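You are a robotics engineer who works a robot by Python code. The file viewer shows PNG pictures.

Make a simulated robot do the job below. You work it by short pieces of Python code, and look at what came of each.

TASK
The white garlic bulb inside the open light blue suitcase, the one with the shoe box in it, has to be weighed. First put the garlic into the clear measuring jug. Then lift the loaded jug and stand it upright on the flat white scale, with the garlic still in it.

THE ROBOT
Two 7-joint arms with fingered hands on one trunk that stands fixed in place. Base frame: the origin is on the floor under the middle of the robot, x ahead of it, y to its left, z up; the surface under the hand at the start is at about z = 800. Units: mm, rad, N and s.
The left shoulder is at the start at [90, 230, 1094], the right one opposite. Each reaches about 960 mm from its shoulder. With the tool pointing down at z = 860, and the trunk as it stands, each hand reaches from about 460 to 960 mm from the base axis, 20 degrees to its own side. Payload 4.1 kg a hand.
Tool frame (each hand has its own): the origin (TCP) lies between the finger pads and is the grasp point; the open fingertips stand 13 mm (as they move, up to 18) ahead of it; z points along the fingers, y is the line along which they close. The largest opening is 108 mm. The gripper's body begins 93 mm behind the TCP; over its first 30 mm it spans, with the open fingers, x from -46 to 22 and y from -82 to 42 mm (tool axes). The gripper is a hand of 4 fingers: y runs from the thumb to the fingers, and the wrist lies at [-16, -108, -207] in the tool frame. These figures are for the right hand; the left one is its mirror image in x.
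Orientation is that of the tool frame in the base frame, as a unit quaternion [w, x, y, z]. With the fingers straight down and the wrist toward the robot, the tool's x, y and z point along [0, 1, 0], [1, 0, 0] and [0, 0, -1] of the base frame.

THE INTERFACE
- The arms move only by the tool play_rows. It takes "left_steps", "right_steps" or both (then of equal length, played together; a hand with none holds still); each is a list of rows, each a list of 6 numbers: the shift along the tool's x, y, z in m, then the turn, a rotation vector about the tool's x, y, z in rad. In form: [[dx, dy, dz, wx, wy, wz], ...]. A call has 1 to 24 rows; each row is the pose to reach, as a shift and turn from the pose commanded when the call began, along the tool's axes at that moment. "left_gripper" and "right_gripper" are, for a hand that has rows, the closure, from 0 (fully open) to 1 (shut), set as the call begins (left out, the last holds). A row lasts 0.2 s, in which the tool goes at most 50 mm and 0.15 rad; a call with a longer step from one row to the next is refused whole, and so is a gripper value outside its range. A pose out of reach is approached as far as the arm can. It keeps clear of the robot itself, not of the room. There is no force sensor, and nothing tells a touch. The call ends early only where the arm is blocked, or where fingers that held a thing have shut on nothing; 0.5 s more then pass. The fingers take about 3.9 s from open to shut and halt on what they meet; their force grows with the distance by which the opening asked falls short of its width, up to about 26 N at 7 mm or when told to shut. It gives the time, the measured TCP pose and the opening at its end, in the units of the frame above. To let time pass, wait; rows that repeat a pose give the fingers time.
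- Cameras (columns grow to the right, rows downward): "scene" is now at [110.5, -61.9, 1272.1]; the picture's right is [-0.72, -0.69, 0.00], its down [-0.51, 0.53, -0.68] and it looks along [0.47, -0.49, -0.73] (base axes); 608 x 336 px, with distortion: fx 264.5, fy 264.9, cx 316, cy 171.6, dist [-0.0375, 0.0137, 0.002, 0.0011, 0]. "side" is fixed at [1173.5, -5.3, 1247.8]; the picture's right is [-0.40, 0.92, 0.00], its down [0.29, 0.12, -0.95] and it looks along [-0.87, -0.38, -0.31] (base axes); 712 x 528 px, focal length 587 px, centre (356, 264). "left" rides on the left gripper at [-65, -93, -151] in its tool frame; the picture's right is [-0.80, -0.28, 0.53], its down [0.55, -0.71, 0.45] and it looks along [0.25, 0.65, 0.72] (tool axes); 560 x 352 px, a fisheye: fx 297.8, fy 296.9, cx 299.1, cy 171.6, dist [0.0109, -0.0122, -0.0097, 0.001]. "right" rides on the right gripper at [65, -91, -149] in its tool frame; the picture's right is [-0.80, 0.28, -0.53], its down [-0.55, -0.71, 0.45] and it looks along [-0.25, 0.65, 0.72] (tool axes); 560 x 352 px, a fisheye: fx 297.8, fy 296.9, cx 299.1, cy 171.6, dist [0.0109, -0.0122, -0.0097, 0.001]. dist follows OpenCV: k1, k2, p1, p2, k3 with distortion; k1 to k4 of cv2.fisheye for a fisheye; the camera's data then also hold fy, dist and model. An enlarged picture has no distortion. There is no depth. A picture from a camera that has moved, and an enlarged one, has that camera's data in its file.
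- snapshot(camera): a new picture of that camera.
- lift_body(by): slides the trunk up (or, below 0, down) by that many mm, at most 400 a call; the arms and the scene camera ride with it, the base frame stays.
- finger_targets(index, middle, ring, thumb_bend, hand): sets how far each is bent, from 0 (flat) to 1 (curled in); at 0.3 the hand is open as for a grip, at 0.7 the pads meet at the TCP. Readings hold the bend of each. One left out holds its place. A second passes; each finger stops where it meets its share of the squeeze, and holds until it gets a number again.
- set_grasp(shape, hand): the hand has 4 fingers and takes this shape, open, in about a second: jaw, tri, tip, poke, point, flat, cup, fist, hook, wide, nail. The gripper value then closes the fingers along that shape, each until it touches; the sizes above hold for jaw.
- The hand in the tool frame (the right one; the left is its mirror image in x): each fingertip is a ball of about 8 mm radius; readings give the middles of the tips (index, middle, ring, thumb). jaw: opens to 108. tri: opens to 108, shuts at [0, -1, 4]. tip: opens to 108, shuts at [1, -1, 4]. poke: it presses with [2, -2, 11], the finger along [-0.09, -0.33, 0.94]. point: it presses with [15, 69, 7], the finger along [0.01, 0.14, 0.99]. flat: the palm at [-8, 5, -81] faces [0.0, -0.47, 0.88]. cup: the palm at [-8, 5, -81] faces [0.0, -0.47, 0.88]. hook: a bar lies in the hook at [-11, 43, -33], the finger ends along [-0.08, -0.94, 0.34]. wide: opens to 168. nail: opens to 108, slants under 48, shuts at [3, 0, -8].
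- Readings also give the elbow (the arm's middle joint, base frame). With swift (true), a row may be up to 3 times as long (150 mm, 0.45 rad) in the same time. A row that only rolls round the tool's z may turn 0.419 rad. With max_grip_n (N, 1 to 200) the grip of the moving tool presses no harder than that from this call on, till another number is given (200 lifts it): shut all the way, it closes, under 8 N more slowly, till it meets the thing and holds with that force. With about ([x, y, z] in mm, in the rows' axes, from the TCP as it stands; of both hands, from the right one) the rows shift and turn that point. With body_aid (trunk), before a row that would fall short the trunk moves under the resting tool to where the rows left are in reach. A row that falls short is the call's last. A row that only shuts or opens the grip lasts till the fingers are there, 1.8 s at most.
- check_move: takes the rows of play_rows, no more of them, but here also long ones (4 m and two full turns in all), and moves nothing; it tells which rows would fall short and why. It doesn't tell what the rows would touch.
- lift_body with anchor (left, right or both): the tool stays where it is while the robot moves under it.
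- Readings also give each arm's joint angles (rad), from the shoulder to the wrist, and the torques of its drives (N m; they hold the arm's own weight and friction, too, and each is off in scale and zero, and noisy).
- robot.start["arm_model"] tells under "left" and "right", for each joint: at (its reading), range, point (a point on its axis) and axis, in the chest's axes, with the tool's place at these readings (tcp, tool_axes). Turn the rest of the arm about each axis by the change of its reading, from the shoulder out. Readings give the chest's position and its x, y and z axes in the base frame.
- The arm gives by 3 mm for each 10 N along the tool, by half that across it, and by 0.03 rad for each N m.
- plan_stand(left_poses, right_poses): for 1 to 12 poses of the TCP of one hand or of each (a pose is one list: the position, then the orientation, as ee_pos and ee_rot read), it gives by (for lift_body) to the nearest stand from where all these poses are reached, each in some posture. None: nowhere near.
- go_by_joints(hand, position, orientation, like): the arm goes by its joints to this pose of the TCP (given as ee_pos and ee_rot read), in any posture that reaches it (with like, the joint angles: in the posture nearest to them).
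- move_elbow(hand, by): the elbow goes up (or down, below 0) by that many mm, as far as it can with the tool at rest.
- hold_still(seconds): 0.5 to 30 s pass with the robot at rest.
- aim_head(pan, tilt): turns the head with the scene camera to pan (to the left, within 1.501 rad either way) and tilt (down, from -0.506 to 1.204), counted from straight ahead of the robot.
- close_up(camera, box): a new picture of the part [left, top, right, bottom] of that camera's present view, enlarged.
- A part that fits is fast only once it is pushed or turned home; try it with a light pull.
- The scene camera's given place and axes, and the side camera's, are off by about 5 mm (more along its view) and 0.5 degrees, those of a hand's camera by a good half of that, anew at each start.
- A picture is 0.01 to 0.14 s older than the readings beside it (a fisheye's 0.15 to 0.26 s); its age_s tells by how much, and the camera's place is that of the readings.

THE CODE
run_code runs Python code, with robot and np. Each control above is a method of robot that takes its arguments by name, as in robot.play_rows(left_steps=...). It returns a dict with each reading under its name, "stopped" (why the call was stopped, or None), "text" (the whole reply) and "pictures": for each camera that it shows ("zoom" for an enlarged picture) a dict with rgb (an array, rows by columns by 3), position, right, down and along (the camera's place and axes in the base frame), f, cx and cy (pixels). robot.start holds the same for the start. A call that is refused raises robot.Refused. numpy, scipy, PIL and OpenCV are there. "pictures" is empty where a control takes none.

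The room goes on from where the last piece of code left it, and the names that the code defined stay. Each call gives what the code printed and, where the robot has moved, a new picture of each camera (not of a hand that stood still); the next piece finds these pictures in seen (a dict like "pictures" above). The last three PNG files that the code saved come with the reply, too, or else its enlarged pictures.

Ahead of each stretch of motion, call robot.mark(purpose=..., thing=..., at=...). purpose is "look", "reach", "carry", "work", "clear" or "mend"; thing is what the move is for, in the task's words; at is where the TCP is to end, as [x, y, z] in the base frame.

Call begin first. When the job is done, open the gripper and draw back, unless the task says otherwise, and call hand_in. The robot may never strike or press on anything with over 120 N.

Request:
begin()

```text
The code runs in /workdir/runs/start0.
time_s: 0.0
left_ee_pos: [589.3, -51.4, 1165.1]
left_ee_rot: [-0.001, 0.707, 0.707, 0.001]
left_grip_width: 107.5
left_shape: jaw
left_bend: [0.3, 0.3, 0.3, 0.3]
left_fingertips: [[-8.8, 61.2, 4.5], [10.0, 61.7, 3.6], [27.5, 62.4, 0.5], [6.8, -61.1, 2.3]]
left_joint angles: [1.988, 0.646, -1.087, 1.4, -1.749, 1.712, -1.983]
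left_joint torques: [25.22, 6.54, 11.66, -1.14, 0.35, -0.5, 0.05]
left_elbow: [423.2, 281.3, 1279.1]
right_ee_pos: [307.9, -433.0, 1167.8]
right_ee_rot: [0.001, 0.706, 0.709, 0.0]
right_grip_width: 107.7
right_shape: jaw
right_bend: [0.3, 0.3, 0.3, 0.3]
right_fingertips: [[9.5, 61.0, 3.7], [-10.2, 61.5, 3.9], [-27.3, 62.1, -0.1], [-6.5, -61.3, 2.2]]
right_joint angles: [-0.087, 1.641, 1.187, 1.967, -1.319, 1.957, -2.655]
right_joint torques: [4.58, 16.17, 3.8, -4.61, -0.02, -0.99, -0.08]
right_elbow: [75.7, -620.5, 1118.3]
trunk travel left (down, up): [-572.0, 368.0]
chest position: [2.8, -2.0, 1062.8]
chest axes: [[1.0, 0.0002, -0.0029], [-0.0002, 1.0, 0.002], [0.0029, -0.002, 1.0]]
head pan, tilt: [-0.808, 0.82]
at 0 s; pictures: scene, right, left, side
```

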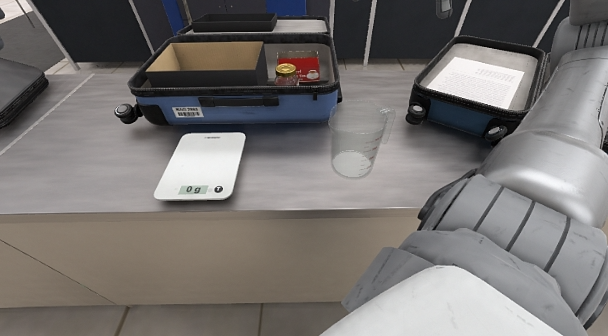

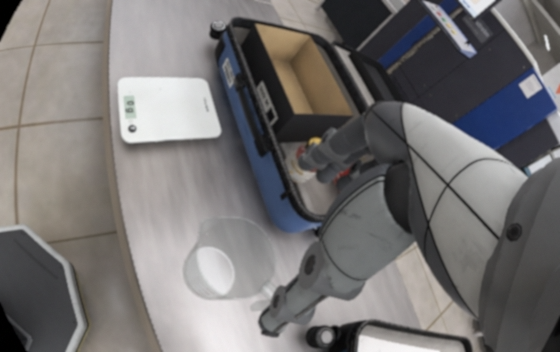

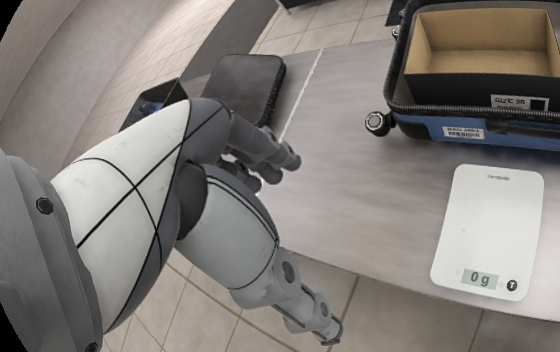

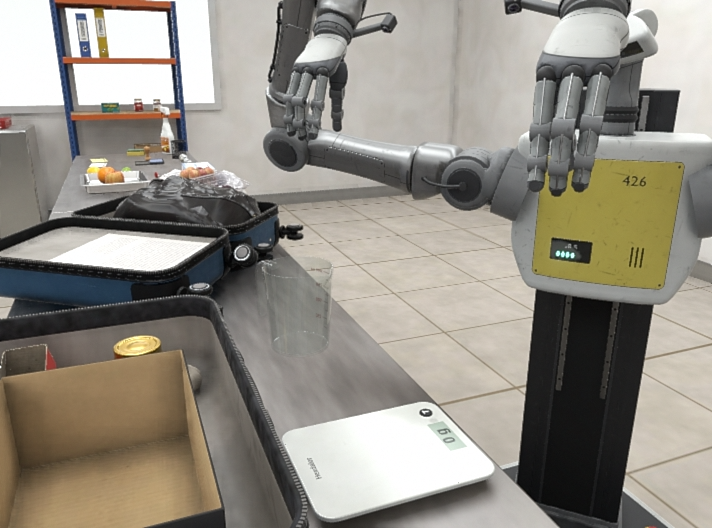

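```python
from PIL import Image
import cv2, json
print(robot.start.keys())
for k,v in robot.start['pictures'].items():
    print(k,{a:b for a,b in v.items() if a!='rgb'})
print(robot.start['arm_model'])
def sv(p,name,s=1):
    im=Image.fromarray(np.asarray(p['rgb']).astype(np.uint8))
    if s!=1: im=im.resize((int(im.width*s),int(im.height*s)),Image.LANCZOS)
    im.save(name)
z1=robot.close_up(camera='scene',box=[230,30,360,130])['pictures']['zoom']
z2=robot.close_up(camera='right',box=[250,110,370,230])['pictures']['zoom']
z3=robot.close_up(camera='side',box=[100,300,280,440])['pictures']['zoom']
for z in (z1,z2,z3): print({a:b for a,b in z.items() if a!='rgb'}, z['rgb'].shape)
```

```text
dict_keys(['stopped', 'text', 'time_s', 'left_ee_pos', 'left_ee_rot', 'left_grip_width', 'left_shape', 'left_bend', 'left_fingertips', 'left_joint angles', 'left_joint torques', 'left_elbow', 'right_ee_pos', 'right_ee_rot', 'right_grip_width', 'right_shape', 'right_bend', 'right_fingertips', 'right_joint angles', 'right_joint torques', 'right_elbow', 'trunk travel left (down, up)', 'chest position', 'chest axes', 'head pan, tilt', 'pictures', 'arm_model'])
scene {'position': array([ 110.5,  -61.9, 1272.1]), 'right': array([-7.223e-01, -6.915e-01,  7.000e-04]), 'down': array([-0.5075,  0.5294, -0.6798]), 'along': array([ 0.4698, -0.4914, -0.7334]), 'f': 264.5, 'cx': 316.0, 'cy': 171.6, 'fy': 264.9, 'dist': array([-0.0375,  0.0137,  0.002 ,  0.0011,  0.    ]), 'model': 'radial', 'age_s': 0.042}
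right {'position': array([ 216.6, -368.4, 1316.2]), 'right': array([ 0.2843, -0.7974,  0.5323]), 'down': array([-0.7058, -0.5498, -0.4467]), 'along': array([ 0.6488, -0.2487, -0.7191]), 'f': 297.8, 'cx': 299.1, 'cy': 171.6, 'fy': 296.9, 'dist': array([ 0.0109, -0.0122, -0.0097,  0.001 ]), 'model': 'fisheye', 'age_s': 0.244}
left {'position': array([ 495.8, -117.1, 1315.2]), 'right': array([-0.2836, -0.7981, -0.5315]), 'down': array([-0.7074,  0.5483, -0.446 ]), 'along': array([ 0.6474,  0.2495, -0.7201]), 'f': 297.8, 'cx': 299.1, 'cy': 171.6, 'fy': 296.9, 'dist': array([ 0.0109, -0.0122, -0.0097,  0.001 ]), 'model': 'fisheye', 'age_s': 0.212}
side {'position': array([1173.5,   -5.3, 1247.8]), 'right': array([-0.3955,  0.9184,  0.    ]), 'down': array([ 0.2857,  0.123 , -0.9504]), 'along': array([-0.8729, -0.3759, -0.3111]), 'f': 587.0, 'cx': 356.0, 'cy': 264.0, 'age_s': 0.023}
{'left': {'at': [1.98828, 0.64595, -1.08682, 1.39888, -1.74812, 1.71164, -1.98252], 'range': [[-1.15192, 2.96706], [-0.40143, 2.56563], [-2.56563, 2.56563], [0.03491, 2.51327], [-2.86234, 2.86234], [-2.00713, 2.00713], [-3.00197, 3.00197]], 'point': [[66.9, 167.8, 0.2], [86.7, 232.4, 29.3], [185.3, 256.8, 82.9], [418.1, 283.5, 216.8], [468.6, 199.5, 267.2], [472.8, -30.2, 310.7], [506.1, -30.3, 266.9]], 'axis': [[0.0009, -0.9559, -0.2936], [-0.4081, -0.2684, 0.8726], [-0.8586, -0.2121, -0.4668], [0.5056, -0.1997, -0.8393], [-0.2304, 0.9063, -0.3544], [0.7292, 0.4019, 0.5539], [-0.6057, 0.0022, 0.7957]], 'slides': [False, False, False, False, False, False, False], 'tcp': [582.0, -46.9, 104.3], 'tool_axes': [[-0.0002, 1.0, -0.003], [1.0, 0.0002, 0.0048], [0.0048, -0.003, -1.0]]}, 'right': {'at': [-0.08727, 1.64078, 1.18613, 1.96786, -1.31895, 1.95704, -2.6543], 'range': [[-1.15192, 2.96706], [-0.40143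, 2.56563], [-2.56563, 2.56563], [0.03491, 2.51327], [-2.86234, 2.86234], [-2.00713, 2.00713], [-3.00197, 3.00197]], 'point': [[66.9, -163.5, 0.8], [65.0, -237.1, 1.1], [62.7, -351.6, 9.4], [71.5, -617.1, 57.0], [121.0, -599.2, 153.9], [191.6, -443.6, 313.4], [224.9, -443.7, 269.6]], 'axis': [[-0.0009, -0.9547, 0.2975], [-0.9964, 0.0259, 0.0803], [-0.0201, -0.9971, 0.0728], [-0.8928, 0.0506, 0.4475], [0.4227, 0.4372, 0.7938], [-0.3731, 0.8822, -0.2873], [0.6058, -0.0028, -0.7956]], 'slides': [False, False, False, False, False, False, False], 'tcp': [300.8, -428.1, 106.9], 'tool_axes': [[-0.0007, 1.0, -0.0041], [1.0, 0.0007, 0.005], [0.005, -0.0041, -1.0]]}}
{'position': array([ 110.5,  -61.9, 1272.1]), 'right': array([-7.223e-01, -6.915e-01,  7.000e-04]), 'down': array([-0.5075,  0.5294, -0.6798]), 'along': array([ 0.4698, -0.4914, -0.7334]), 'f': 861.1, 'cx': 374.0, 'cy': 468.3, 'age_s': 0.042} (333, 608, 3)
{'position': array([ 216.6, -368.4, 1316.2]), 'right': array([ 0.2843, -0.7974,  0.5323]), 'down': array([-0.7058, -0.5498, -0.4467]), 'along': array([ 0.6488, -0.2487, -0.7191]), 'f': 1342.0, 'cx': 227.9, 'cy': 287.6, 'age_s': 0.244} (560, 560, 3)
{'position': array([1173.5,   -5.3, 1247.8]), 'right': array([-0.3955,  0.9184,  0.    ]), 'down': array([ 0.2857,  0.123 , -0.9504]), 'along': array([-0.8729, -0.3759, -0.3111]), 'f': 2213.9, 'cx': 982.1, 'cy': -135.8, 'age_s': 0.023} (528, 712, 3)
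at 0 s; pictures: 002_zoom.png, 003_zoom.png, 004_zoom.png
```

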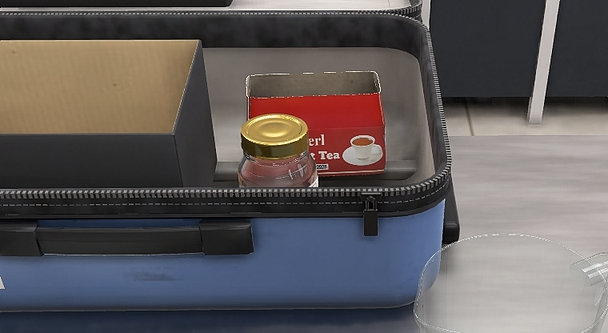

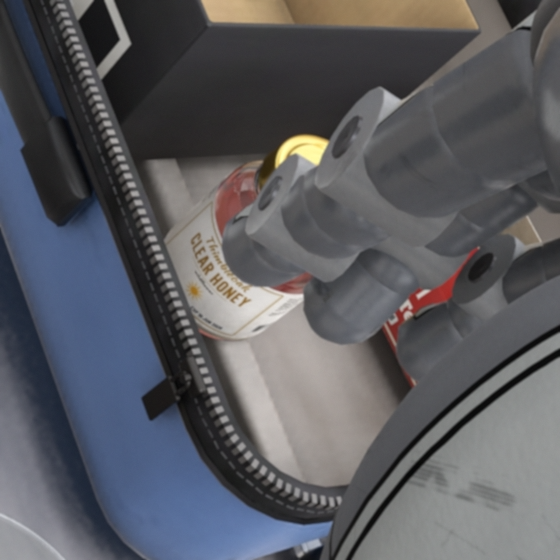

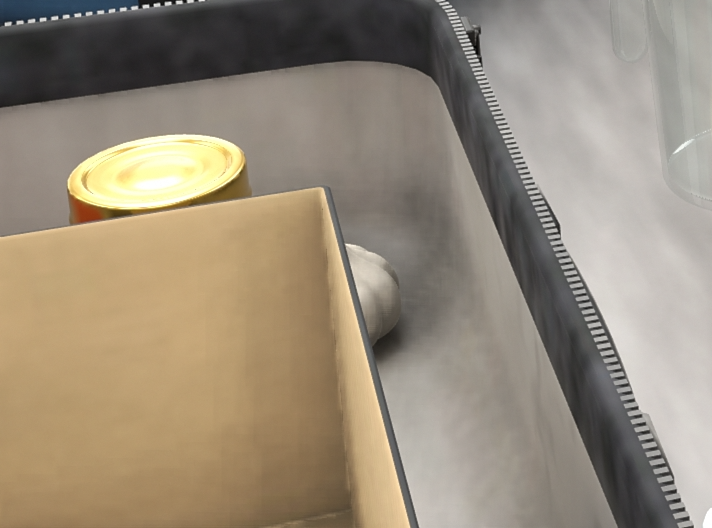

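```python
from scipy.spatial.transform import Rotation as Rot
np.set_printoptions(precision=1,suppress=True)
def ray(c,u,v):
    m=c.get('model',None)
    fx=c['f']; fy=c.get('fy',fx)
    K=np.array([[fx,0,c['cx']],[0,fy,c['cy']],[0,0,1.]])
    p=np.array([[[u,v]]],float)
    if m=='fisheye': x,y=cv2.fisheye.undistortPoints(p,K,np.array(c['dist'],float))[0,0]
    elif m=='radial': x,y=cv2.undistortPoints(p,K,np.array(c['dist'],float))[0,0]
    else: x,y=(u-c['cx'])/fx,(v-c['cy'])/fy
    d=x*np.array(c['right'])+y*np.array(c['down'])+np.array(c['along'])
    return np.array(c['position'],float),d/np.linalg.norm(d)
def proj(c,P):
    P=np.atleast_2d(np.array(P,float))-c['position']
    Q=np.stack([P@c['right'],P@c['down'],P@c['along']],1)
    m=c.get('model',None)
    fx=c['f']; fy=c.get('fy',fx)
    K=np.array([[fx,0,c['cx']],[0,fy,c['cy']],[0,0,1.]])
    if m=='fisheye': return cv2.fisheye.projectPoints(Q[None],np.zeros(3),np.zeros(3),K,np.array(c['dist'],float))[0][0]
    return cv2.projectPoints(Q,np.zeros(3),np.zeros(3),K,np.array(c.get('dist',np.zeros(5)),float))[0][:,0]
def onz(c,u,v,z):
    o,d=ray(c,u,v); return o+d*(z-o[2])/d[2]
def tri(*obs):
    A=np.zeros((3,3));b=np.zeros(3);rs=[]
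    for c,u,v in obs:
        o,d=ray(c,u,v);M=np.eye(3)-np.outer(d,d);A+=M;b+=M@o;rs.append((o,M))
    p=np.linalg.solve(A,b)
    return p,[round(float(np.linalg.norm(M@(p-o))),1) for o,M in rs]
S0=robot.start['pictures']
def cu(cam,box,name=None):
    z=robot.close_up(camera=cam,box=box)['pictures']['zoom']
    if name: sv(z,name)
    return z
a1=cu('scene',[300,85,420,195])
a2=cu('side',[230,235,370,375])
a3=cu('right',[165,195,305,335])
```

```text
at 0 s; pictures: 005_zoom.png, 006_zoom.png, 007_zoom.png
```

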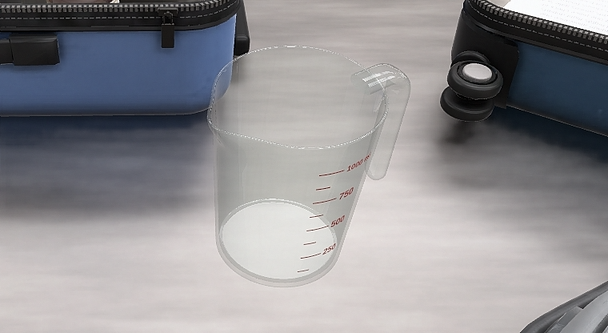

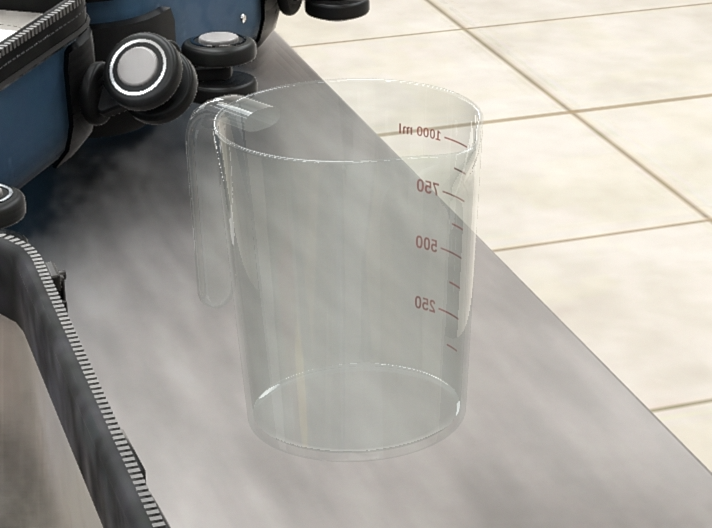

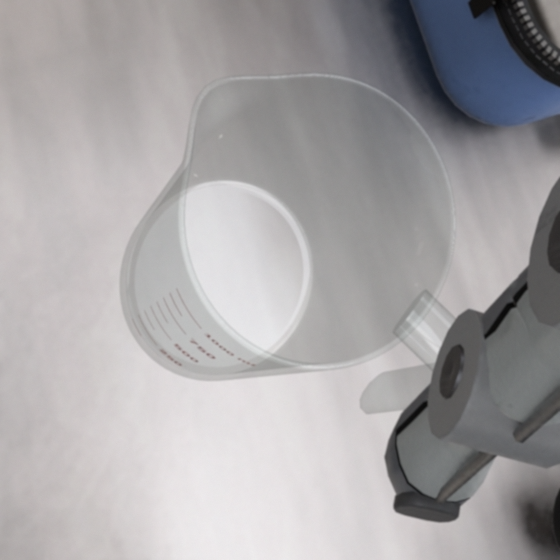

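```python
b1=cu('scene',[135,115,275,215])
b2=cu('side',[270,370,510,528])
b3=cu('right',[100,50,240,170])
```

```text
at 0 s; pictures: 008_zoom.png, 009_zoom.png, 010_zoom.png
```

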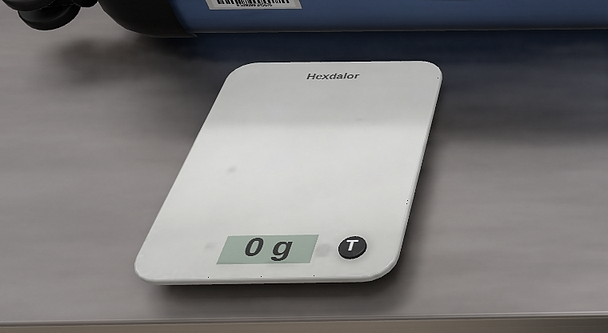

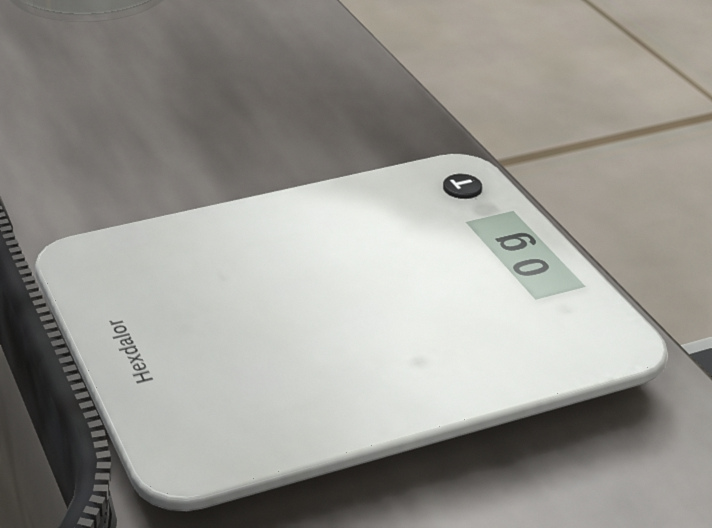

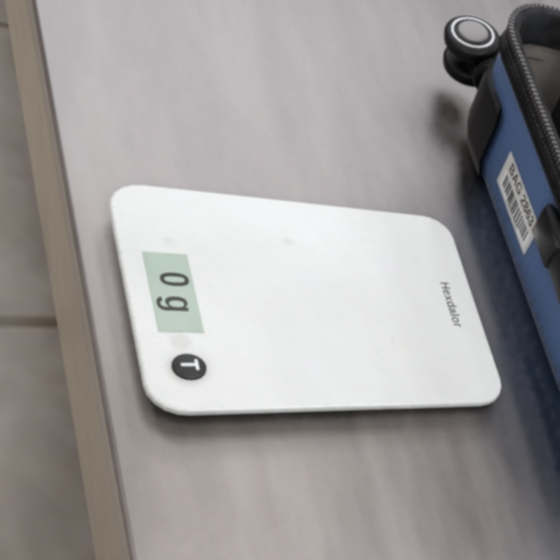

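```python
print('T',tri((b1,352,245),(b2,462,184),(b3,189,366)))
print('disp',tri((b1,226,235),(b2,535,299),(b3,187,254)))
print('disp',tri((b1,319,234),(b2,466,222),(b3,204,333)))
print('disp',tri((b1,310,263),(b2,514,211),(b3,158,332)))
print('disp',tri((b1,215,264),(b2,586,287),(b3,142,251)))
print('Hex',tri((b1,333,76),(b2,128,351),(b3,451,304)))
b4=cu('left',[420,150,560,310])
c1=cu('left',[350,0,560,160])
c2=cu('scene',[110,0,350,135])
```

```text
T (array([ 517.4, -186.5,  818.4]), [8.6, 3.1, 7.5])
disp (array([ 586.1, -134.2,  818.1]), [10.8, 4.0, 9.0])
disp (array([ 543.3, -176.9,  817. ]), [8.9, 3.1, 7.9])
disp (array([ 526.5, -160. ,  816.5]), [8.9, 3.4, 7.7])
disp (array([ 569.3, -117.4,  817.4]), [10.6, 4.1, 8.7])
Hex (array([ 679.2, -271.3,  818.8]), [9.1, 2.2, 8.9])
at 0 s; pictures: 011_zoom.png, 012_zoom.png, 013_zoom.png
```

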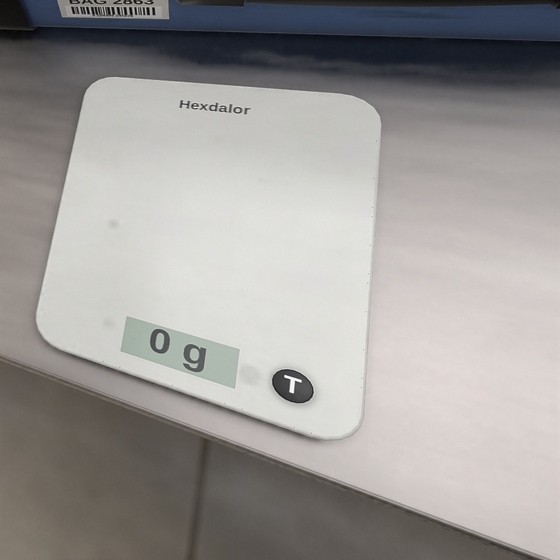

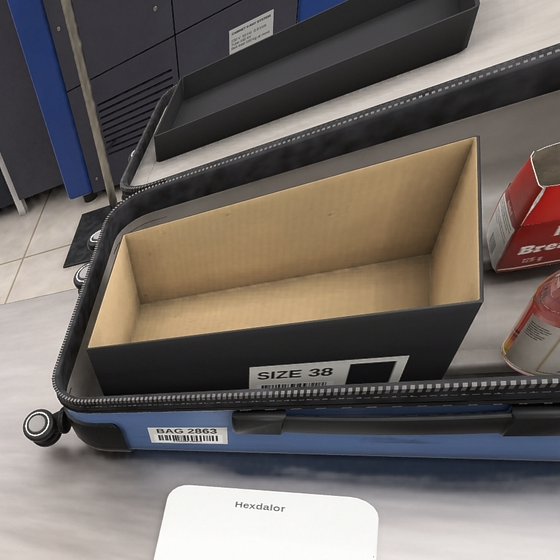

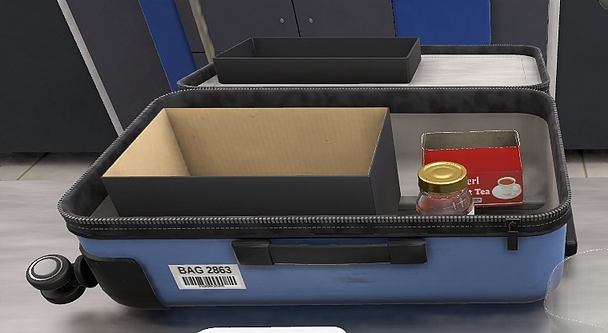

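```python
from scipy.optimize import least_squares
for c,n in [(z1,'scene'),(z2,'right'),(z3,'side'),(a1,'scene'),(a2,'side'),(a3,'right'),(b1,'scene'),(b2,'side'),(b3,'right'),(b4,'left'),(c1,'left'),(c2,'scene')]+[(S0[k],k) for k in S0]:
    c['cam']=n
def cu(cam,box,name=None):
    z=robot.close_up(camera=cam,box=box)['pictures']['zoom']; z['cam']=cam
    if name: sv(z,name)
    return z
PTS={
'T':[(b1,352,245),(b2,462,184),(b3,189,366),(b4,292,384)],
'd1':[(b1,226,235),(b2,535,299),(b3,187,254),(b4,128,317)],
'd2':[(b1,319,234),(b2,466,222),(b3,204,333),(b4,239,349)],
'd3':[(b1,310,263),(b2,514,211),(b3,158,332),(b4,235,389)],
'd4':[(b1,215,264),(b2,586,287),(b3,142,251),(b4,121,351)],
'hex':[(b1,333,76),(b2,128,351),(b3,451,304),(b4,215,107)],
'sbNL':[(c2,101,178),(c1,87,348)],
'sbNR':[(c2,370,175),(c1,483,301),(z3,328,186),(z2,208,24),(z1,174,134)],
'sbFR':[(c2,389,107),(c1,478,136),(z2,477,30),(z1,201,39)],
'sbFL':[(c2,163,108),(c1,124,235)],
'lid':[(z1,274,128),(z3,157,168),(c2,442,171)],
'zip':[(z1,370,236),(z2,148,408)],
}
CAMS=['scene','side','left','right']
CORR={k:np.zeros(6) for k in CAMS}
def fix(c,corr=None):
    x=(corr or CORR)[c['cam']]
    R=np.stack([c['right'],c['down'],c['along']],1)
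    R2=R@Rot.from_rotvec(x[3:]).as_matrix()
    d=dict(c); d['position']=c['position']+R@x[:3]; d['right'],d['down'],d['along']=R2.T
    return d
def ba(PTS,extra=None):
    names=list(PTS)
    x0=np.concatenate([np.zeros(24)]+[tri(*PTS[n])[0] for n in names])
    def res(x):
        corr={k:x[6*i:6*i+6] for i,k in enumerate(CAMS)}
        r=[]
        for k in CAMS:
            s=1 if k in('scene','side') else .6
            r+=list(corr[k][:3]/(np.array([4,4,6])*s))+list(corr[k][3:]/(np.radians(.45)*s))
        P={}
        for j,n in enumerate(names):
            p=x[24+3*j:27+3*j];P[n]=p
            for c,u,v in PTS[n]:
                r+=list((proj(fix(c,corr),p)[0]-[u,v])/1.2)
        if extra: r+=list(extra(corr,P))
        return np.array(r)
    s=least_squares(res,x0,x_scale=np.array(([1]*3+[.002]*3)*4+[1]*(3*len(names))))
    x=s.x
    corr={k:x[6*i:6*i+6] for i,k in enumerate(CAMS)}
    P={n:x[24+3*j:27+3*j] for j,n in enumerate(names)}
    for k in CAMS: print(k,corr[k][:3],np.degrees(corr[k][3:]).round(2).tolist())
    for n in names: print(n,P[n],[round(float(np.linalg.norm(proj(fix(c,corr),P[n])[0]-[u,v])),1) for c,u,v in PTS[n]])
    return corr,P
CORR,P=ba(PTS)
```

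```text
scene [ 2.6 -1.1 16.7] [-0.09, 0.55, -0.31]
side [ 0.4 -2.  -3.3] [0.05, -0.08, -0.26]
left [ 0.3 -0.1  4. ] [0.11, -0.14, 0.36]
right [-0.9 -0.4 -7.7] [0.13, -0.05, -0.26]
T [ 510.2 -189.2  819.6] [0.5, 0.4, 1.1, 0.7]
d1 [ 577.5 -137.7  818.3] [1.4, 0.5, 0.6, 1.5]
d2 [ 535.8 -179.6  817.8] [0.6, 0.2, 0.3, 0.6]
d3 [ 518.8 -162.9  817.7] [0.6, 0.3, 0.5, 0.3]
d4 [ 561.  -120.9  818. ] [0.5, 0.2, 0.6, 0.5]
hex [ 672.2 -274.2  817.3] [0.5, 0.3, 0.9, 0.7]
sbNL [ 889.  -238.9  934.6] [0.4, 0.4]
sbNR [ 680.7 -440.9  939.1] [0.8, 0.5, 0.5, 0.4, 0.6]
sbFR [ 812.7 -572.2  939.2] [0.8, 1.0, 0.9, 1.1]
sbFL [1015.8 -370.2  937.7] [0.2, 0.2]
lid [ 663.1 -528.7  920. ] [0.6, 0.2, 0.3]
zip [ 524.2 -502.1  888.2] [0.5, 0.3]
at 0 s; pictures: none, as the robot has not moved
```

```python
th=np.radians(44.2)
U=np.array([np.cos(th),np.sin(th),0]);W=np.array([np.sin(th),-np.cos(th),0]);Z=np.array([0,0,1.])
def uw(p): p=np.array(p);return np.stack([p@U,p@W,p@Z],-1)
def xyz(u,w,z): return u*U+w*W+z*Z
for n in P: print(n,uw(P[n]))
for z in (815,825,835,845): print('garlic',z,onz(fix(z3),350,297,z),uw(onz(fix(z3),350,297,z)))
print('rim')
for z in (910,920,930):
    print(z,'side',[uw(onz(fix(z3),u,v,z)) for u,v in [(450,10),(560,245),(680,520)]],'scene',[uw(onz(fix(z1),u,v,z)) for u,v in [(10,192),(370,190)]],'right',[uw(onz(fix(z2),u,v,z)) for u,v in [(58,20),(190,360)]])
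d1=cu('side',[160,345,230,410])
d2=cu('side',[0,280,330,528])
d3=cu('right',[200,0,400,240])
```

```text
T [233.9 491.3 819.6]
d1 [318.  501.3 818.3]
d2 [258.9 502.3 817.8]
d3 [258.4 478.5 817.7]
d4 [317.9 477.7 818. ]
hex [290.8 665.2 817.3]
sbNL [470.7 791.1 934.6]
sbNR [180.6 790.6 939.1]
sbFR [183.7 976.9 939.2]
sbFL [470.2 973.6 937.7]
lid [106.8 841.4 920. ]
zip [ 25.8 725.4 888.2]
garlic 815 [ 559.1 -542.3  815. ] [ 22.7 778.6 815. ]
garlic 825 [ 573.3 -530.   825. ] [ 41.5 779.6 825. ]
garlic 835 [ 587.4 -517.6  835. ] [ 60.3 780.6 835. ]
garlic 845 [ 601.6 -505.3  845. ] [ 79.  781.6 845. ]
rim
910 side [array([-29.9, 725.8, 910. ]), array([189.6, 721. , 910. ]), array([350.9, 719.7, 910. ])] scene [array([307.2, 751.2, 910. ]), array([ 26.1, 757. , 910. ])] right [array([201.2, 734.8, 910. ]), array([ 35.8, 737.3, 910. ])]
920 side [array([ -4.4, 728.6, 920. ]), array([208.7, 724. , 920. ]), array([365.2, 722.7, 920. ])] scene [array([299.4, 733.6, 920. ]), array([ 26.3, 739.3, 920. ])] right [array([193.8, 726.9, 920. ]), array([ 32.5, 729.3, 920. ])]
930 side [array([ 21.2, 731.4, 930. ]), array([227.8, 727. , 930. ]), array([379.6, 725.7, 930. ])] scene [array([291.6, 716. , 930. ]), array([ 26.5, 721.5, 930. ])] right [array([186.4, 719. , 930. ]), array([ 29.1, 721.3, 930. ])]
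at 0 s; pictures: 014_zoom.png, 015_zoom.png, 016_zoom.png
```

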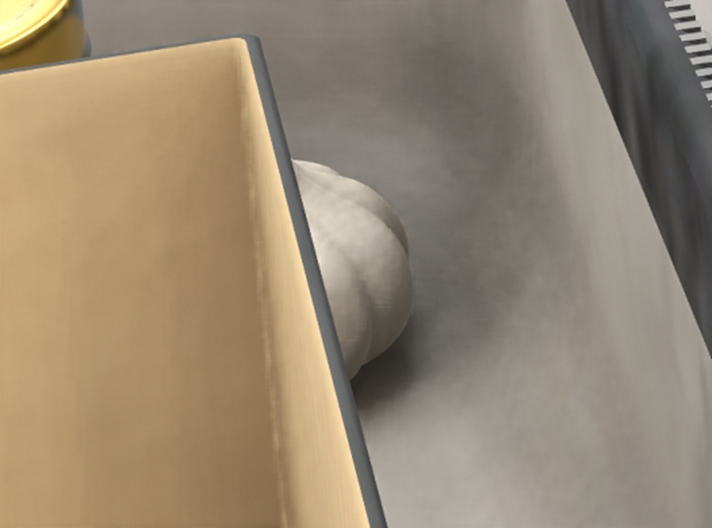

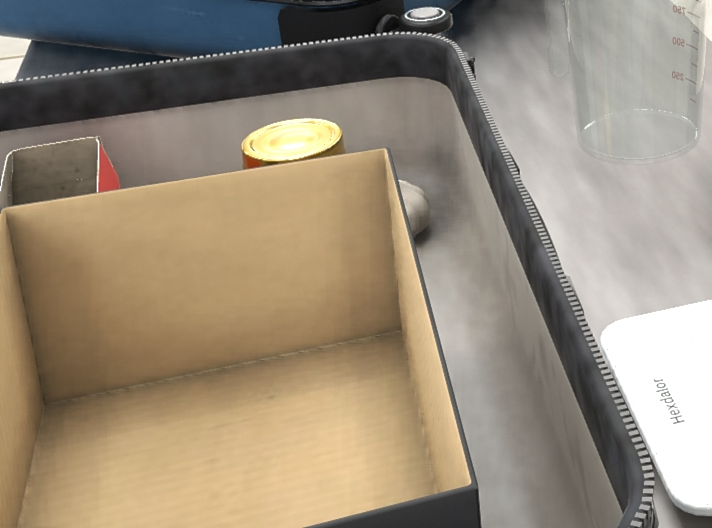

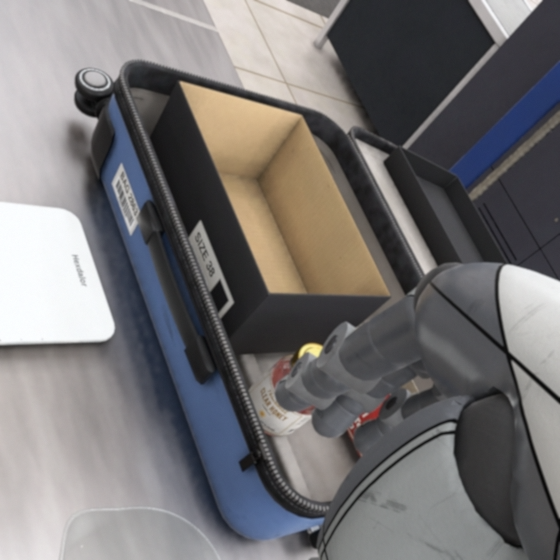

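```python
def fitcircle(obs,x0):
    def res(x):
        r=[]
        t=np.linspace(0,2*np.pi,721)
        C=np.stack([x[0]+x[3]*np.cos(t),x[1]+x[3]*np.sin(t),0*t+x[2]],1)
        for c,pts in obs:
            q=proj(fix(c),C)
            for p in pts:
                p=np.array(p,float)
                a=q[:-1];b=q[1:];ab=b-a
                s=np.clip(((p-a)*ab).sum(1)/(ab*ab).sum(1),0,1)
                d=a+s[:,None]*ab-p;n=np.linalg.norm(d,axis=1);i=n.argmin()
                r.append(n[i]*np.sign(ab[i,0]*d[i,1]-ab[i,1]*d[i,0]))
        return np.array(r)
    s=least_squares(res,x0,diff_step=1e-4)
    return s.x,s.fun
rim,f=fitcircle([(a1,[(290,46),(250,52),(222,72),(340,55),(386,105),(370,131),(330,147),(300,148)]),
 (a2,[(350,78),(280,86),(215,122),(250,151),(330,161),(400,159),(482,115),(440,89)]),
 (a3,[(330,75),(400,108),(440,160),(455,230),(440,295),(370,358),(320,367),(250,345),(200,290),(183,230)])],[420,-450,960,60])
print(rim,uw(rim[:3]),f)
base,f=fitcircle([(a1,[(280,287),(240,276),(320,277),(220,252)]),(a2,[(350,461),(290,454),(420,451),(255,435),(460,425)]),(a3,[(121,280),(130,325),(160,365),(128,240)])],[420,-450,800,50])
print(base,uw(base[:3]),f)
print('handle end',tri((fix(a1),376,178),(fix(a2),214,305),(fix(a3),364,402)))
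print('handle root',tri((fix(a1),360,80),(fix(a2),268,115),(fix(a3),410,312)))
print('spout',onz(fix(a3),205,88,rim[2]),onz(fix(a1),210,122,rim[2]))
print('right wall side',[uw(onz(fix(d2),u,v,924)) for u,v in [(5,82),(200,55),(380,33),(430,33),(455,43),(470,75)]])
print('right wall scene',[uw(onz(fix(z1),u,v,924)) for u,v in [(428,30),(440,100),(449,165),(440,181),(410,190)]])
print('right wall right',[uw(onz(fix(z2),u,v,924)) for u,v in [(210,410),(240,455),(280,487),(335,500)]])
print('tea',[ (uw(t[0]),t[1]) for t in [tri((fix(z1),380,93),(fix(d2),100,138)),tri((fix(z1),376,72),(fix(d2),10,150))]])
print('shoebox floor',[ (uw(t[0]),t[1]) for t in [tri((fix(c1),431,254),(fix(d2),44,403))]])
print('scale corners',[uw(onz(fix(b4),u,v,818)) for u,v in [(85,75),(383,97),(360,447),(30,340)]])
```

```text
[ 360.5 -462.1  943.    58.5] [-63.7 582.6 943. ] [-0.9 -1.4 -0.2 -0.3  2.8  3.1  1.3  0.7 -0.4  0.1  0.7 -0.2  0.6 -2.2
 -1.7  1.1 -0.1  2.2  1.2 -0.4 -2.5 -1.  -0.4  0.  -0.3 -0.1]
[ 365.1 -462.2  770.4   46.3] [-60.5 585.9 770.4] [ 18.2  17.    3.9   3.4  32.4  11.8  12.  -22.4 -31.2  -0.2  -0.1  -6.2
  -4.2]
handle end (array([ 332.7, -552.8,  826.4]), [1.4, 1.8, 2.9])
handle root (array([ 345.1, -513.9,  934.1]), [2.4, 1.9, 1.8])
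spout [ 379.  -393.3  943. ] [ 384.5 -395.7  943. ]
right wall side [array([ -35.9, 1014.3,  924. ]), array([-42.5, 897.4, 924. ]), array([-43.2, 777.9, 924. ]), array([-30.8, 744.2, 924. ]), array([ -4.8, 730. , 924. ]), array([ 57. , 728.7, 924. ])]
right wall scene [array([ -34.3, 1045.4,  924. ]), array([-36.5, 886.8, 924. ]), array([-36.4, 771.1, 924. ]), array([-27.7, 746.1, 924. ]), array([ -4. , 732.4, 924. ])]
right wall right [array([  9.7, 726.7, 924. ]), array([-10.2, 732.7, 924. ]), array([-26. , 745.8, 924. ]), array([-36.4, 770. , 924. ])]
tea [(array([ 15.2, 957.4, 898.1]), [0.7, 0.7]), (array([  18.1, 1006.9,  898.5]), [0.4, 0.4])]
shoebox floor [(array([185.4, 976.9, 823.4]), [0.4, 0.4])]
scale corners [array([377.5, 681.4, 818. ]), array([207.1, 684.4, 818. ]), array([204.8, 470.6, 818. ]), array([371.8, 464.1, 818. ])]
at 0 s; pictures: none, as the robot has not moved
```

```python
base,f=fitcircle([(a1,[(280,287),(240,276),(320,277),(220,252)]),(a2,[(350,461),(290,454),(420,451),(255,435),(460,425)]),(a3,[(121,280),(130,325),(160,365),(128,240)])],[361,-462,797,50])
print(base,uw(base[:3]),f)
print('table edge',[uw(onz(fix(b3),u,v,800)) for u,v in [(37,0),(133,555)]],[uw(onz(fix(b2),u,v,800)) for u,v in [(340,0),(710,375)]])
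def overlay(c,curves,name,s=1):
    im=np.ascontiguousarray(np.asarray(c['rgb']).astype(np.uint8).copy())
    if s!=1: im=cv2.resize(im,None,fx=s,fy=s,interpolation=cv2.INTER_CUBIC)
    for C in curves:
        q=proj(fix(c),C)
        for p in q:
            if np.all(np.abs(p)<5000): cv2.circle(im,(int(round(p[0]*s)),int(round(p[1]*s))),1,(255,0,0),-1)
    Image.fromarray(im).save(name)
def circ(x,n=48):
    t=np.linspace(0,2*np.pi,n,endpoint=False)
    return np.stack([x[0]+x[3]*np.cos(t),x[1]+x[3]*np.sin(t),0*t+x[2]],1)
overlay(a1,[circ(rim),circ(base)],'o1.png');overlay(a2,[circ(rim),circ(base)],'o2.png');overlay(a3,[circ(rim),circ(base)],'o3.png')
```

```text
[ 361.  -461.7  800.2   50.2] [-63.1 582.6 800.2] [ 0.8 -0.   1.6  1.8  0.3 -0.2 -1.1  0.1 -0.3  0.6  1.  -1.5 -1.4]
table edge [array([542.1, 446.4, 800. ]), array([124.4, 451. , 800. ])] [array([  9.1, 453.6, 800. ]), array([363.6, 447.4, 800. ])]
at 0 s; pictures: o1.png, o2.png, o3.png
```

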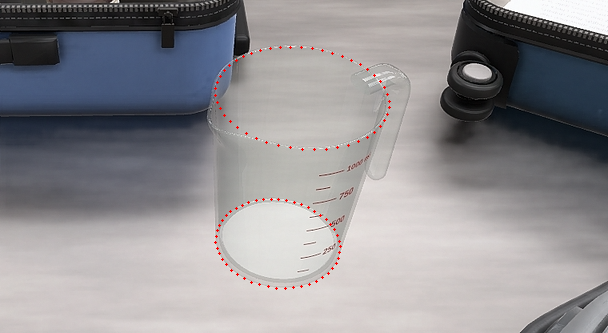

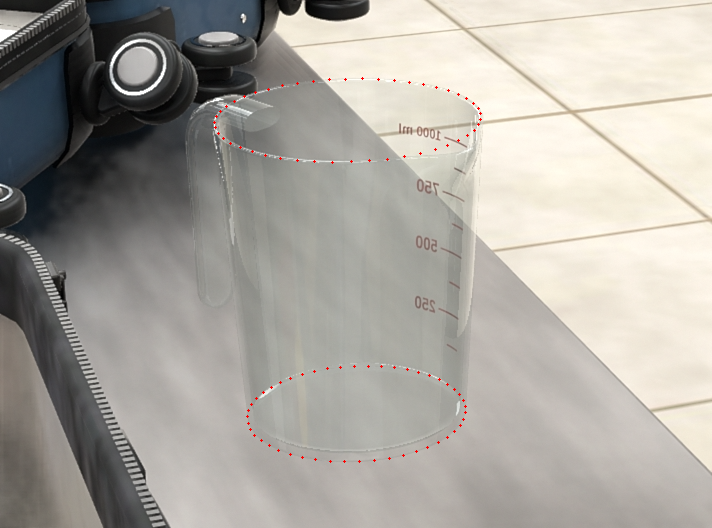

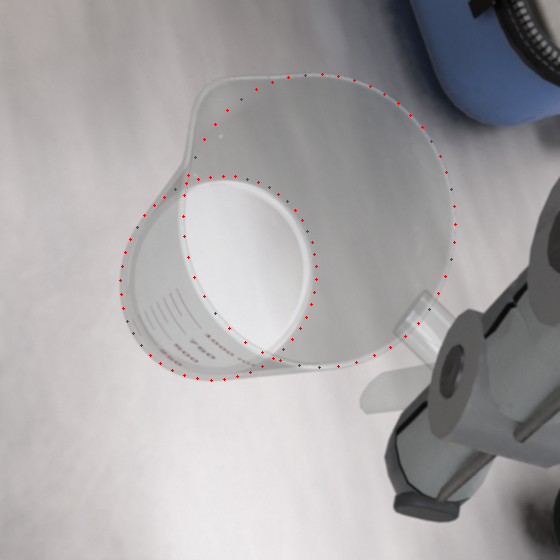

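```python
h1=cu('side',[230,0,430,150])
h2=cu('side',[450,0,712,200])
print(robot.start['text'])
```

```text
time_s: 0.0
left_ee_pos: [589.3, -51.4, 1165.1]
left_ee_rot: [-0.001, 0.707, 0.707, 0.001]
left_grip_width: 107.5
left_shape: jaw
left_bend: [0.3, 0.3, 0.3, 0.3]
left_fingertips: [[-8.8, 61.2, 4.5], [10.0, 61.7, 3.6], [27.5, 62.4, 0.5], [6.8, -61.1, 2.3]]
left_joint angles: [1.988, 0.646, -1.087, 1.4, -1.749, 1.712, -1.983]
left_joint torques: [25.22, 6.54, 11.66, -1.14, 0.35, -0.5, 0.05]
left_elbow: [423.2, 281.3, 1279.1]
right_ee_pos: [307.9, -433.0, 1167.8]
right_ee_rot: [0.001, 0.706, 0.709, 0.0]
right_grip_width: 107.7
right_shape: jaw
right_bend: [0.3, 0.3, 0.3, 0.3]
right_fingertips: [[9.5, 61.0, 3.7], [-10.2, 61.5, 3.9], [-27.3, 62.1, -0.1], [-6.5, -61.3, 2.2]]
right_joint angles: [-0.087, 1.641, 1.187, 1.967, -1.319, 1.957, -2.655]
right_joint torques: [4.58, 16.17, 3.8, -4.61, -0.02, -0.99, -0.08]
right_elbow: [75.7, -620.5, 1118.3]
trunk travel left (down, up): [-572.0, 368.0]
chest position: [2.8, -2.0, 1062.8]
chest axes: [[1.0, 0.0002, -0.0029], [-0.0002, 1.0, 0.002], [0.0029, -0.002, 1.0]]
head pan, tilt: [-0.808, 0.82]
at 0 s; pictures: 017_zoom.png, 018_zoom.png
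```

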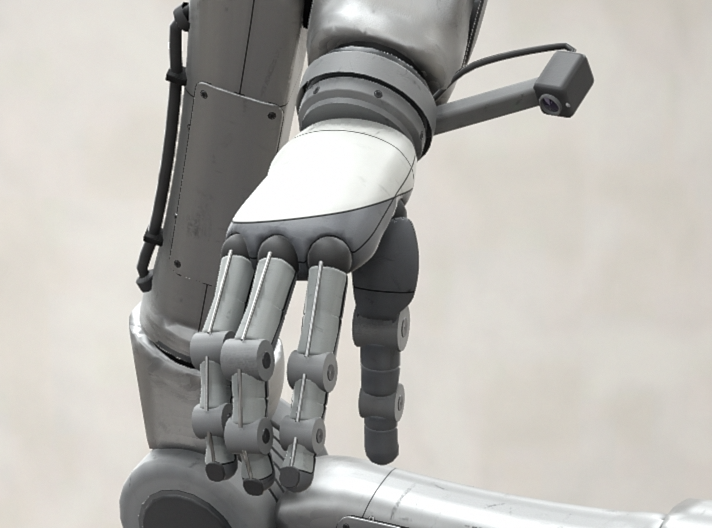

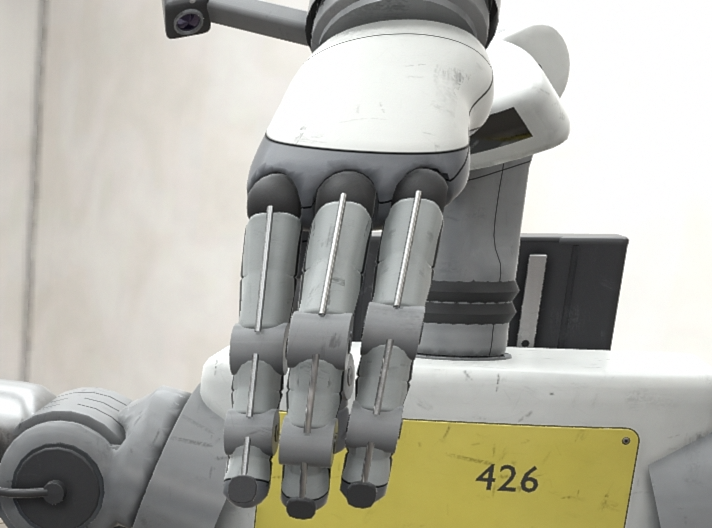

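```python
def q2R(q): return Rot.from_quat([q[1],q[2],q[3],q[0]]).as_matrix()
def R2q(R): q=Rot.from_matrix(R).as_quat(); return [q[3],q[0],q[1],q[2]]
def intool(c,p,q,mirror=False):
    c=fix(c);R=q2R(q);M=np.diag([-1.,1,1]) if mirror else np.eye(3)
    d=dict(c);d['position']=M@R.T@(c['position']-np.array(p))
    for k in('right','down','along'): d[k]=M@R.T@c[k]
    return d
st=robot.start
H1=intool(h1,st['right_ee_pos'],st['right_ee_rot']);H2=intool(h2,st['left_ee_pos'],st['left_ee_rot'],True)
HR=intool(S0['right'],st['right_ee_pos'],st['right_ee_rot']);HZ=intool(z2,st['right_ee_pos'],st['right_ee_rot'])
print(proj(H1,st['right_fingertips']),proj(H2,st['right_fingertips']),proj(HR,st['right_fingertips']),proj(HZ,st['right_fingertips']))
for n,o in {'iK':[(H1,329,253),(H2,273,197),(HR,390,130)],'iP':[(H1,312,370),(H2,255,342),(HZ,375,165)],'iD':[(H1,303,435),(H2,250,432),(HZ,298,220)],
 'mK':[(H1,277,251),(H2,345,195)],'rK':[(H1,240,249),(H2,423,192)],'mP':[(H1,246,357),(H2,319,340)],'rP':[(H1,214,350),(H2,391,331)],
 'tM':[(H1,381,328),(HR,325,275)],'tI':[(H1,380,403),(HR,291,302)],'tB':[(H1,385,235),(HR,385,215)]}.items():
    print(n,tri(*o))
AM=st['arm_model']
def fk(hand,q,rd=None,full=False):
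    rd=rd or st
    m=AM[hand];R=np.eye(3);t=np.zeros(3);pts=[]
    for i in range(7):
        a=np.array(m['axis'][i]);p=np.array(m['point'][i])
        pts.append(R@p+t)
        Ri=Rot.from_rotvec(a/np.linalg.norm(a)*(q[i]-m['at'][i])).as_matrix()
        t=R@(p-Ri@p)+t;R=R@Ri
    C=np.array(rd['chest axes']).T;c=np.array(rd['chest position'])
    pos=C@(R@np.array(m['tcp'])+t)+c;Rt=C@R@np.array(m['tool_axes']).T
    if full: return pos,Rt,[C@p+c for p in pts]
    return pos,Rt
print(fk('right',st['right_joint angles'],full=True))
```

```text
[[299.1 466. ]
 [258.  464.6]
 [222.5 453.6]
 [384.9 439.6]] [[250.  480.1]
 [312.9 485.3]
 [370.7 477. ]
 [332.8 429. ]] [[308.5 160.7]
 [328.1 174.3]
 [347.6 183.2]
 [274.1 323.5]] [[ 270.1  238.3]
 [ 359.1  299.9]
 [ 448.4  340.6]
 [ 104.  1041.7]]
iK (array([ 10.1,  26.4, -84. ]), [2.0, 4.7, 3.2])
iP (array([ 12.3,  47.6, -36.7]), [2.6, 3.0, 2.0])
iD (array([10.6, 56. , -9.7]), [1.6, 1.7, 0.9])
mK (array([ -8.9,  42.6, -84.6]), [0.5, 0.5])
rK (array([-31.4,  34.2, -85.5]), [0.6, 0.6])
mP (array([ -8.2,  73.6, -42.2]), [0.6, 0.6])
rP (array([-28.2,  65.2, -44.6]), [1.0, 1.0])
tM (array([  1.2, -42.9, -49.7]), [1.1, 1.1])
tI (array([ -3.6, -50.4, -15.5]), [0.3, 0.3])
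tB (array([  8.7, -31.3, -90.5]), [1.2, 1.2])
(array([ 304. , -430.3, 1168.4]), array([[-0.,  1.,  0.],
       [ 1.,  0., -0.],
       [-0.,  0., -1.]]), [array([  69.7, -165.5, 1063.1]), array([  67.9, -239.1, 1063.2]), array([  65.6, -353.6, 1071.3]), array([  74.6, -619.2, 1118.5]), array([ 124.3, -601.5, 1215.3]), array([ 195.1, -446.3, 1375.1]), array([ 228.4, -446.3, 1331.2])])
at 0 s; pictures: none, as the robot has not moved
```

```python
from scipy.spatial.transform import Slerp
def Rdown(az_deg,tx=0,ty=0):
    a=np.radians(az_deg);y=np.array([np.cos(a),np.sin(a),0]);z=-Z;x=np.cross(y,z)
    return np.stack([x,y,z],1)@Rot.from_rotvec(np.radians([tx,ty,0])).as_matrix()
CMD={'p':np.array(st['right_ee_pos'],float),'R':q2R(st['right_ee_rot'])}
def rows_for(poses,frm=None):
    p0,R0=frm or (CMD['p'],CMD['R'])
    return [list(map(float,np.r_[R0.T@(np.array(p)-p0)/1000,Rot.from_matrix(R0.T@R).as_rotvec()])) for p,R in poses]
def chk(poses):
    r=robot.check_move(right_steps=rows_for(poses));print(r['text']);return r
def ik(p,R,q0,dz=0,hand='right'):
    rd=dict(st);rd['chest position']=np.array(st['chest position'])+[0,0,dz]
    lo,hi=np.array(AM[hand]['range']).T
    def res(q):
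        pp,RR=fk(hand,q,rd)
        return np.r_[(pp-p),Rot.from_matrix(R.T@RR).as_rotvec()*300,(q-q0)*1.0,((q-(lo+hi)/2)/((hi-lo)/2))**5*1.0]
    s=least_squares(res,np.clip(q0,lo+1e-3,hi-1e-3),bounds=(lo,hi))
    return s.x,np.abs(s.fun[:6]).max(),fk(hand,s.x,rd,True)[2][3]
JUG=np.array([360.7,-462,800.]);SC=xyz(290,590,818)
print(SC)
seq=[(xyz(55,783,1010),Rdown(-105)),(xyz(55,783,835),Rdown(-105)),(xyz(55,783,1010),Rdown(-105)),(JUG+[0,0,200],Rdown(-30)),(JUG+[0,0,65],Rdown(-30)),(JUG+[0,0,190],Rdown(-17)),(JUG+[0,0,125],Rdown(-17)),(JUG+[0,0,190],Rdown(-17)),(SC+[0,0,170],Rdown(0)),(SC+[0,0,125],Rdown(0))]
r=chk(seq)
for dz in (0,150):
    q=np.array(st['right_joint angles'])
    for p,R in seq:
        q,e,el=ik(p,R,q,dz);print(dz,p,q.round(2).tolist(),round(e,1),el)
```

```text
[ 619.2 -220.8  818. ]
right hand would fall short: row 2, 3 (row 2: joint 1, 2 at its end (1 is at the shoulder); short by 55.0 mm and 0.0 rad; another posture of the arm reaches the last pose; with body_aid the robot looks for a place from which the rows are in reach)
right fingertips at the last pose, as now bent (base frame): [[679.0, -212.0, 940.0], [680.0, -231.0, 940.0], [680.0, -249.0, 944.0], [557.0, -227.0, 942.0]]
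0 [ 585.3 -523.  1010. ] [-0.99, 2.54, 0.83, 1.18, -1.45, 1.68, -1.21] 0.0 [ 276.2 -473.4 1274.8]
0 [ 585.3 -523.   835. ] [-1.15, 2.57, 0.67, 1.37, -1.42, 1.29, -0.97] 17.5 [ 297.6 -479.8 1238.1]
0 [ 585.3 -523.  1010. ] [-0.96, 2.55, 0.77, 1.18, -1.42, 1.65, -1.22] 0.0 [ 276.3 -468.6 1280.1]
0 [ 360.7 -462.  1000. ] [-0.73, 1.57, 1.22, 2.25, -1.73, 1.59, -2.16] 0.0 [   7.  -616.1 1111.8]
0 [ 360.7 -462.   865. ] [-0.71, 1.47, 0.81, 2.37, -2.05, 1.37, -2.04] 0.0 [ -11.2 -615.9 1067.8]
0 [ 360.7 -462.   990. ] [-0.61, 1.47, 1.12, 2.23, -1.69, 1.54, -2.44] 0.0 [  -1.6 -617.6 1069.9]
0 [ 360.7 -462.   925. ] [-0.63, 1.39, 0.98, 2.3, -1.82, 1.42, -2.43] 0.0 [ -19.8 -613.5 1042.4]
0 [ 360.7 -462.   990. ] [-0.6, 1.47, 1.12, 2.23, -1.69, 1.54, -2.44] 0.0 [  -0.9 -617.7 1068.7]
0 [ 619.2 -220.8  988. ] [-1.01, 2.56, 1.13, 1.68, -1.5, 0.9, -2.23] 0.0 [ 282.8 -462.8 1279.3]
0 [ 619.2 -220.8  943. ] [-1.13, 2.57, 1.2, 1.71, -1.63, 0.87, -2.14] 0.0 [ 297.1 -467.7 1255.7]
150 [ 585.3 -523.  1010. ] [1.06, 1.3, -0.9, 1.45, -2.15, 2.01, -1.08] 0.0 [ 297.6 -558.2 1224.9]
150 [ 585.3 -523.   835. ] [0.94, 1.16, -1.13, 1.32, -2.18, 1.69, -0.93] 0.0 [ 313.6 -540.9 1160.9]
150 [ 585.3 -523.  1010. ] [1.31, 1.35, -1.32, 1.44, -1.95, 1.84, -1.0] 0.0 [ 301.3 -551.9 1277.5]
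150 [ 360.7 -462.  1000. ] [1.19, 2.16, -1.45, 2.45, -2.12, 0.95, -1.73] 0.0 [  17.8 -584.4 1368.8]
150 [ 360.7 -462.   865. ] [0.89, 1.85, -1.52, 2.41, -2.66, 0.97, -1.28] 0.0 [ 117.7 -608.7 1311.8]
150 [ 360.7 -462.   990. ] [0.93, 2.2, -1.3, 2.4, -2.1, 0.66, -1.94] 0.0 [  15.3 -572.8 1392.7]
150 [ 360.7 -462.   925. ] [0.9, 2.05, -1.42, 2.41, -2.44, 0.7, -1.67] 0.0 [  59.  -593.4 1360.8]
150 [ 360.7 -462.   990. ] [0.92, 2.2, -1.3, 2.4, -2.1, 0.66, -1.94] 0.0 [  15.7 -572.6 1393.3]
150 [ 619.2 -220.8  988. ] [1.36, 1.2, -1.31, 1.9, -2.08, 1.12, -2.0] 0.0 [ 347.5 -517.4 1268. ]
150 [ 619.2 -220.8  943. ] [1.31, 1.17, -1.35, 1.89, -2.17, 1.08, -1.95] 0.0 [ 353.7 -513.7 1247.5]
at 0 s; pictures: scene, side
```

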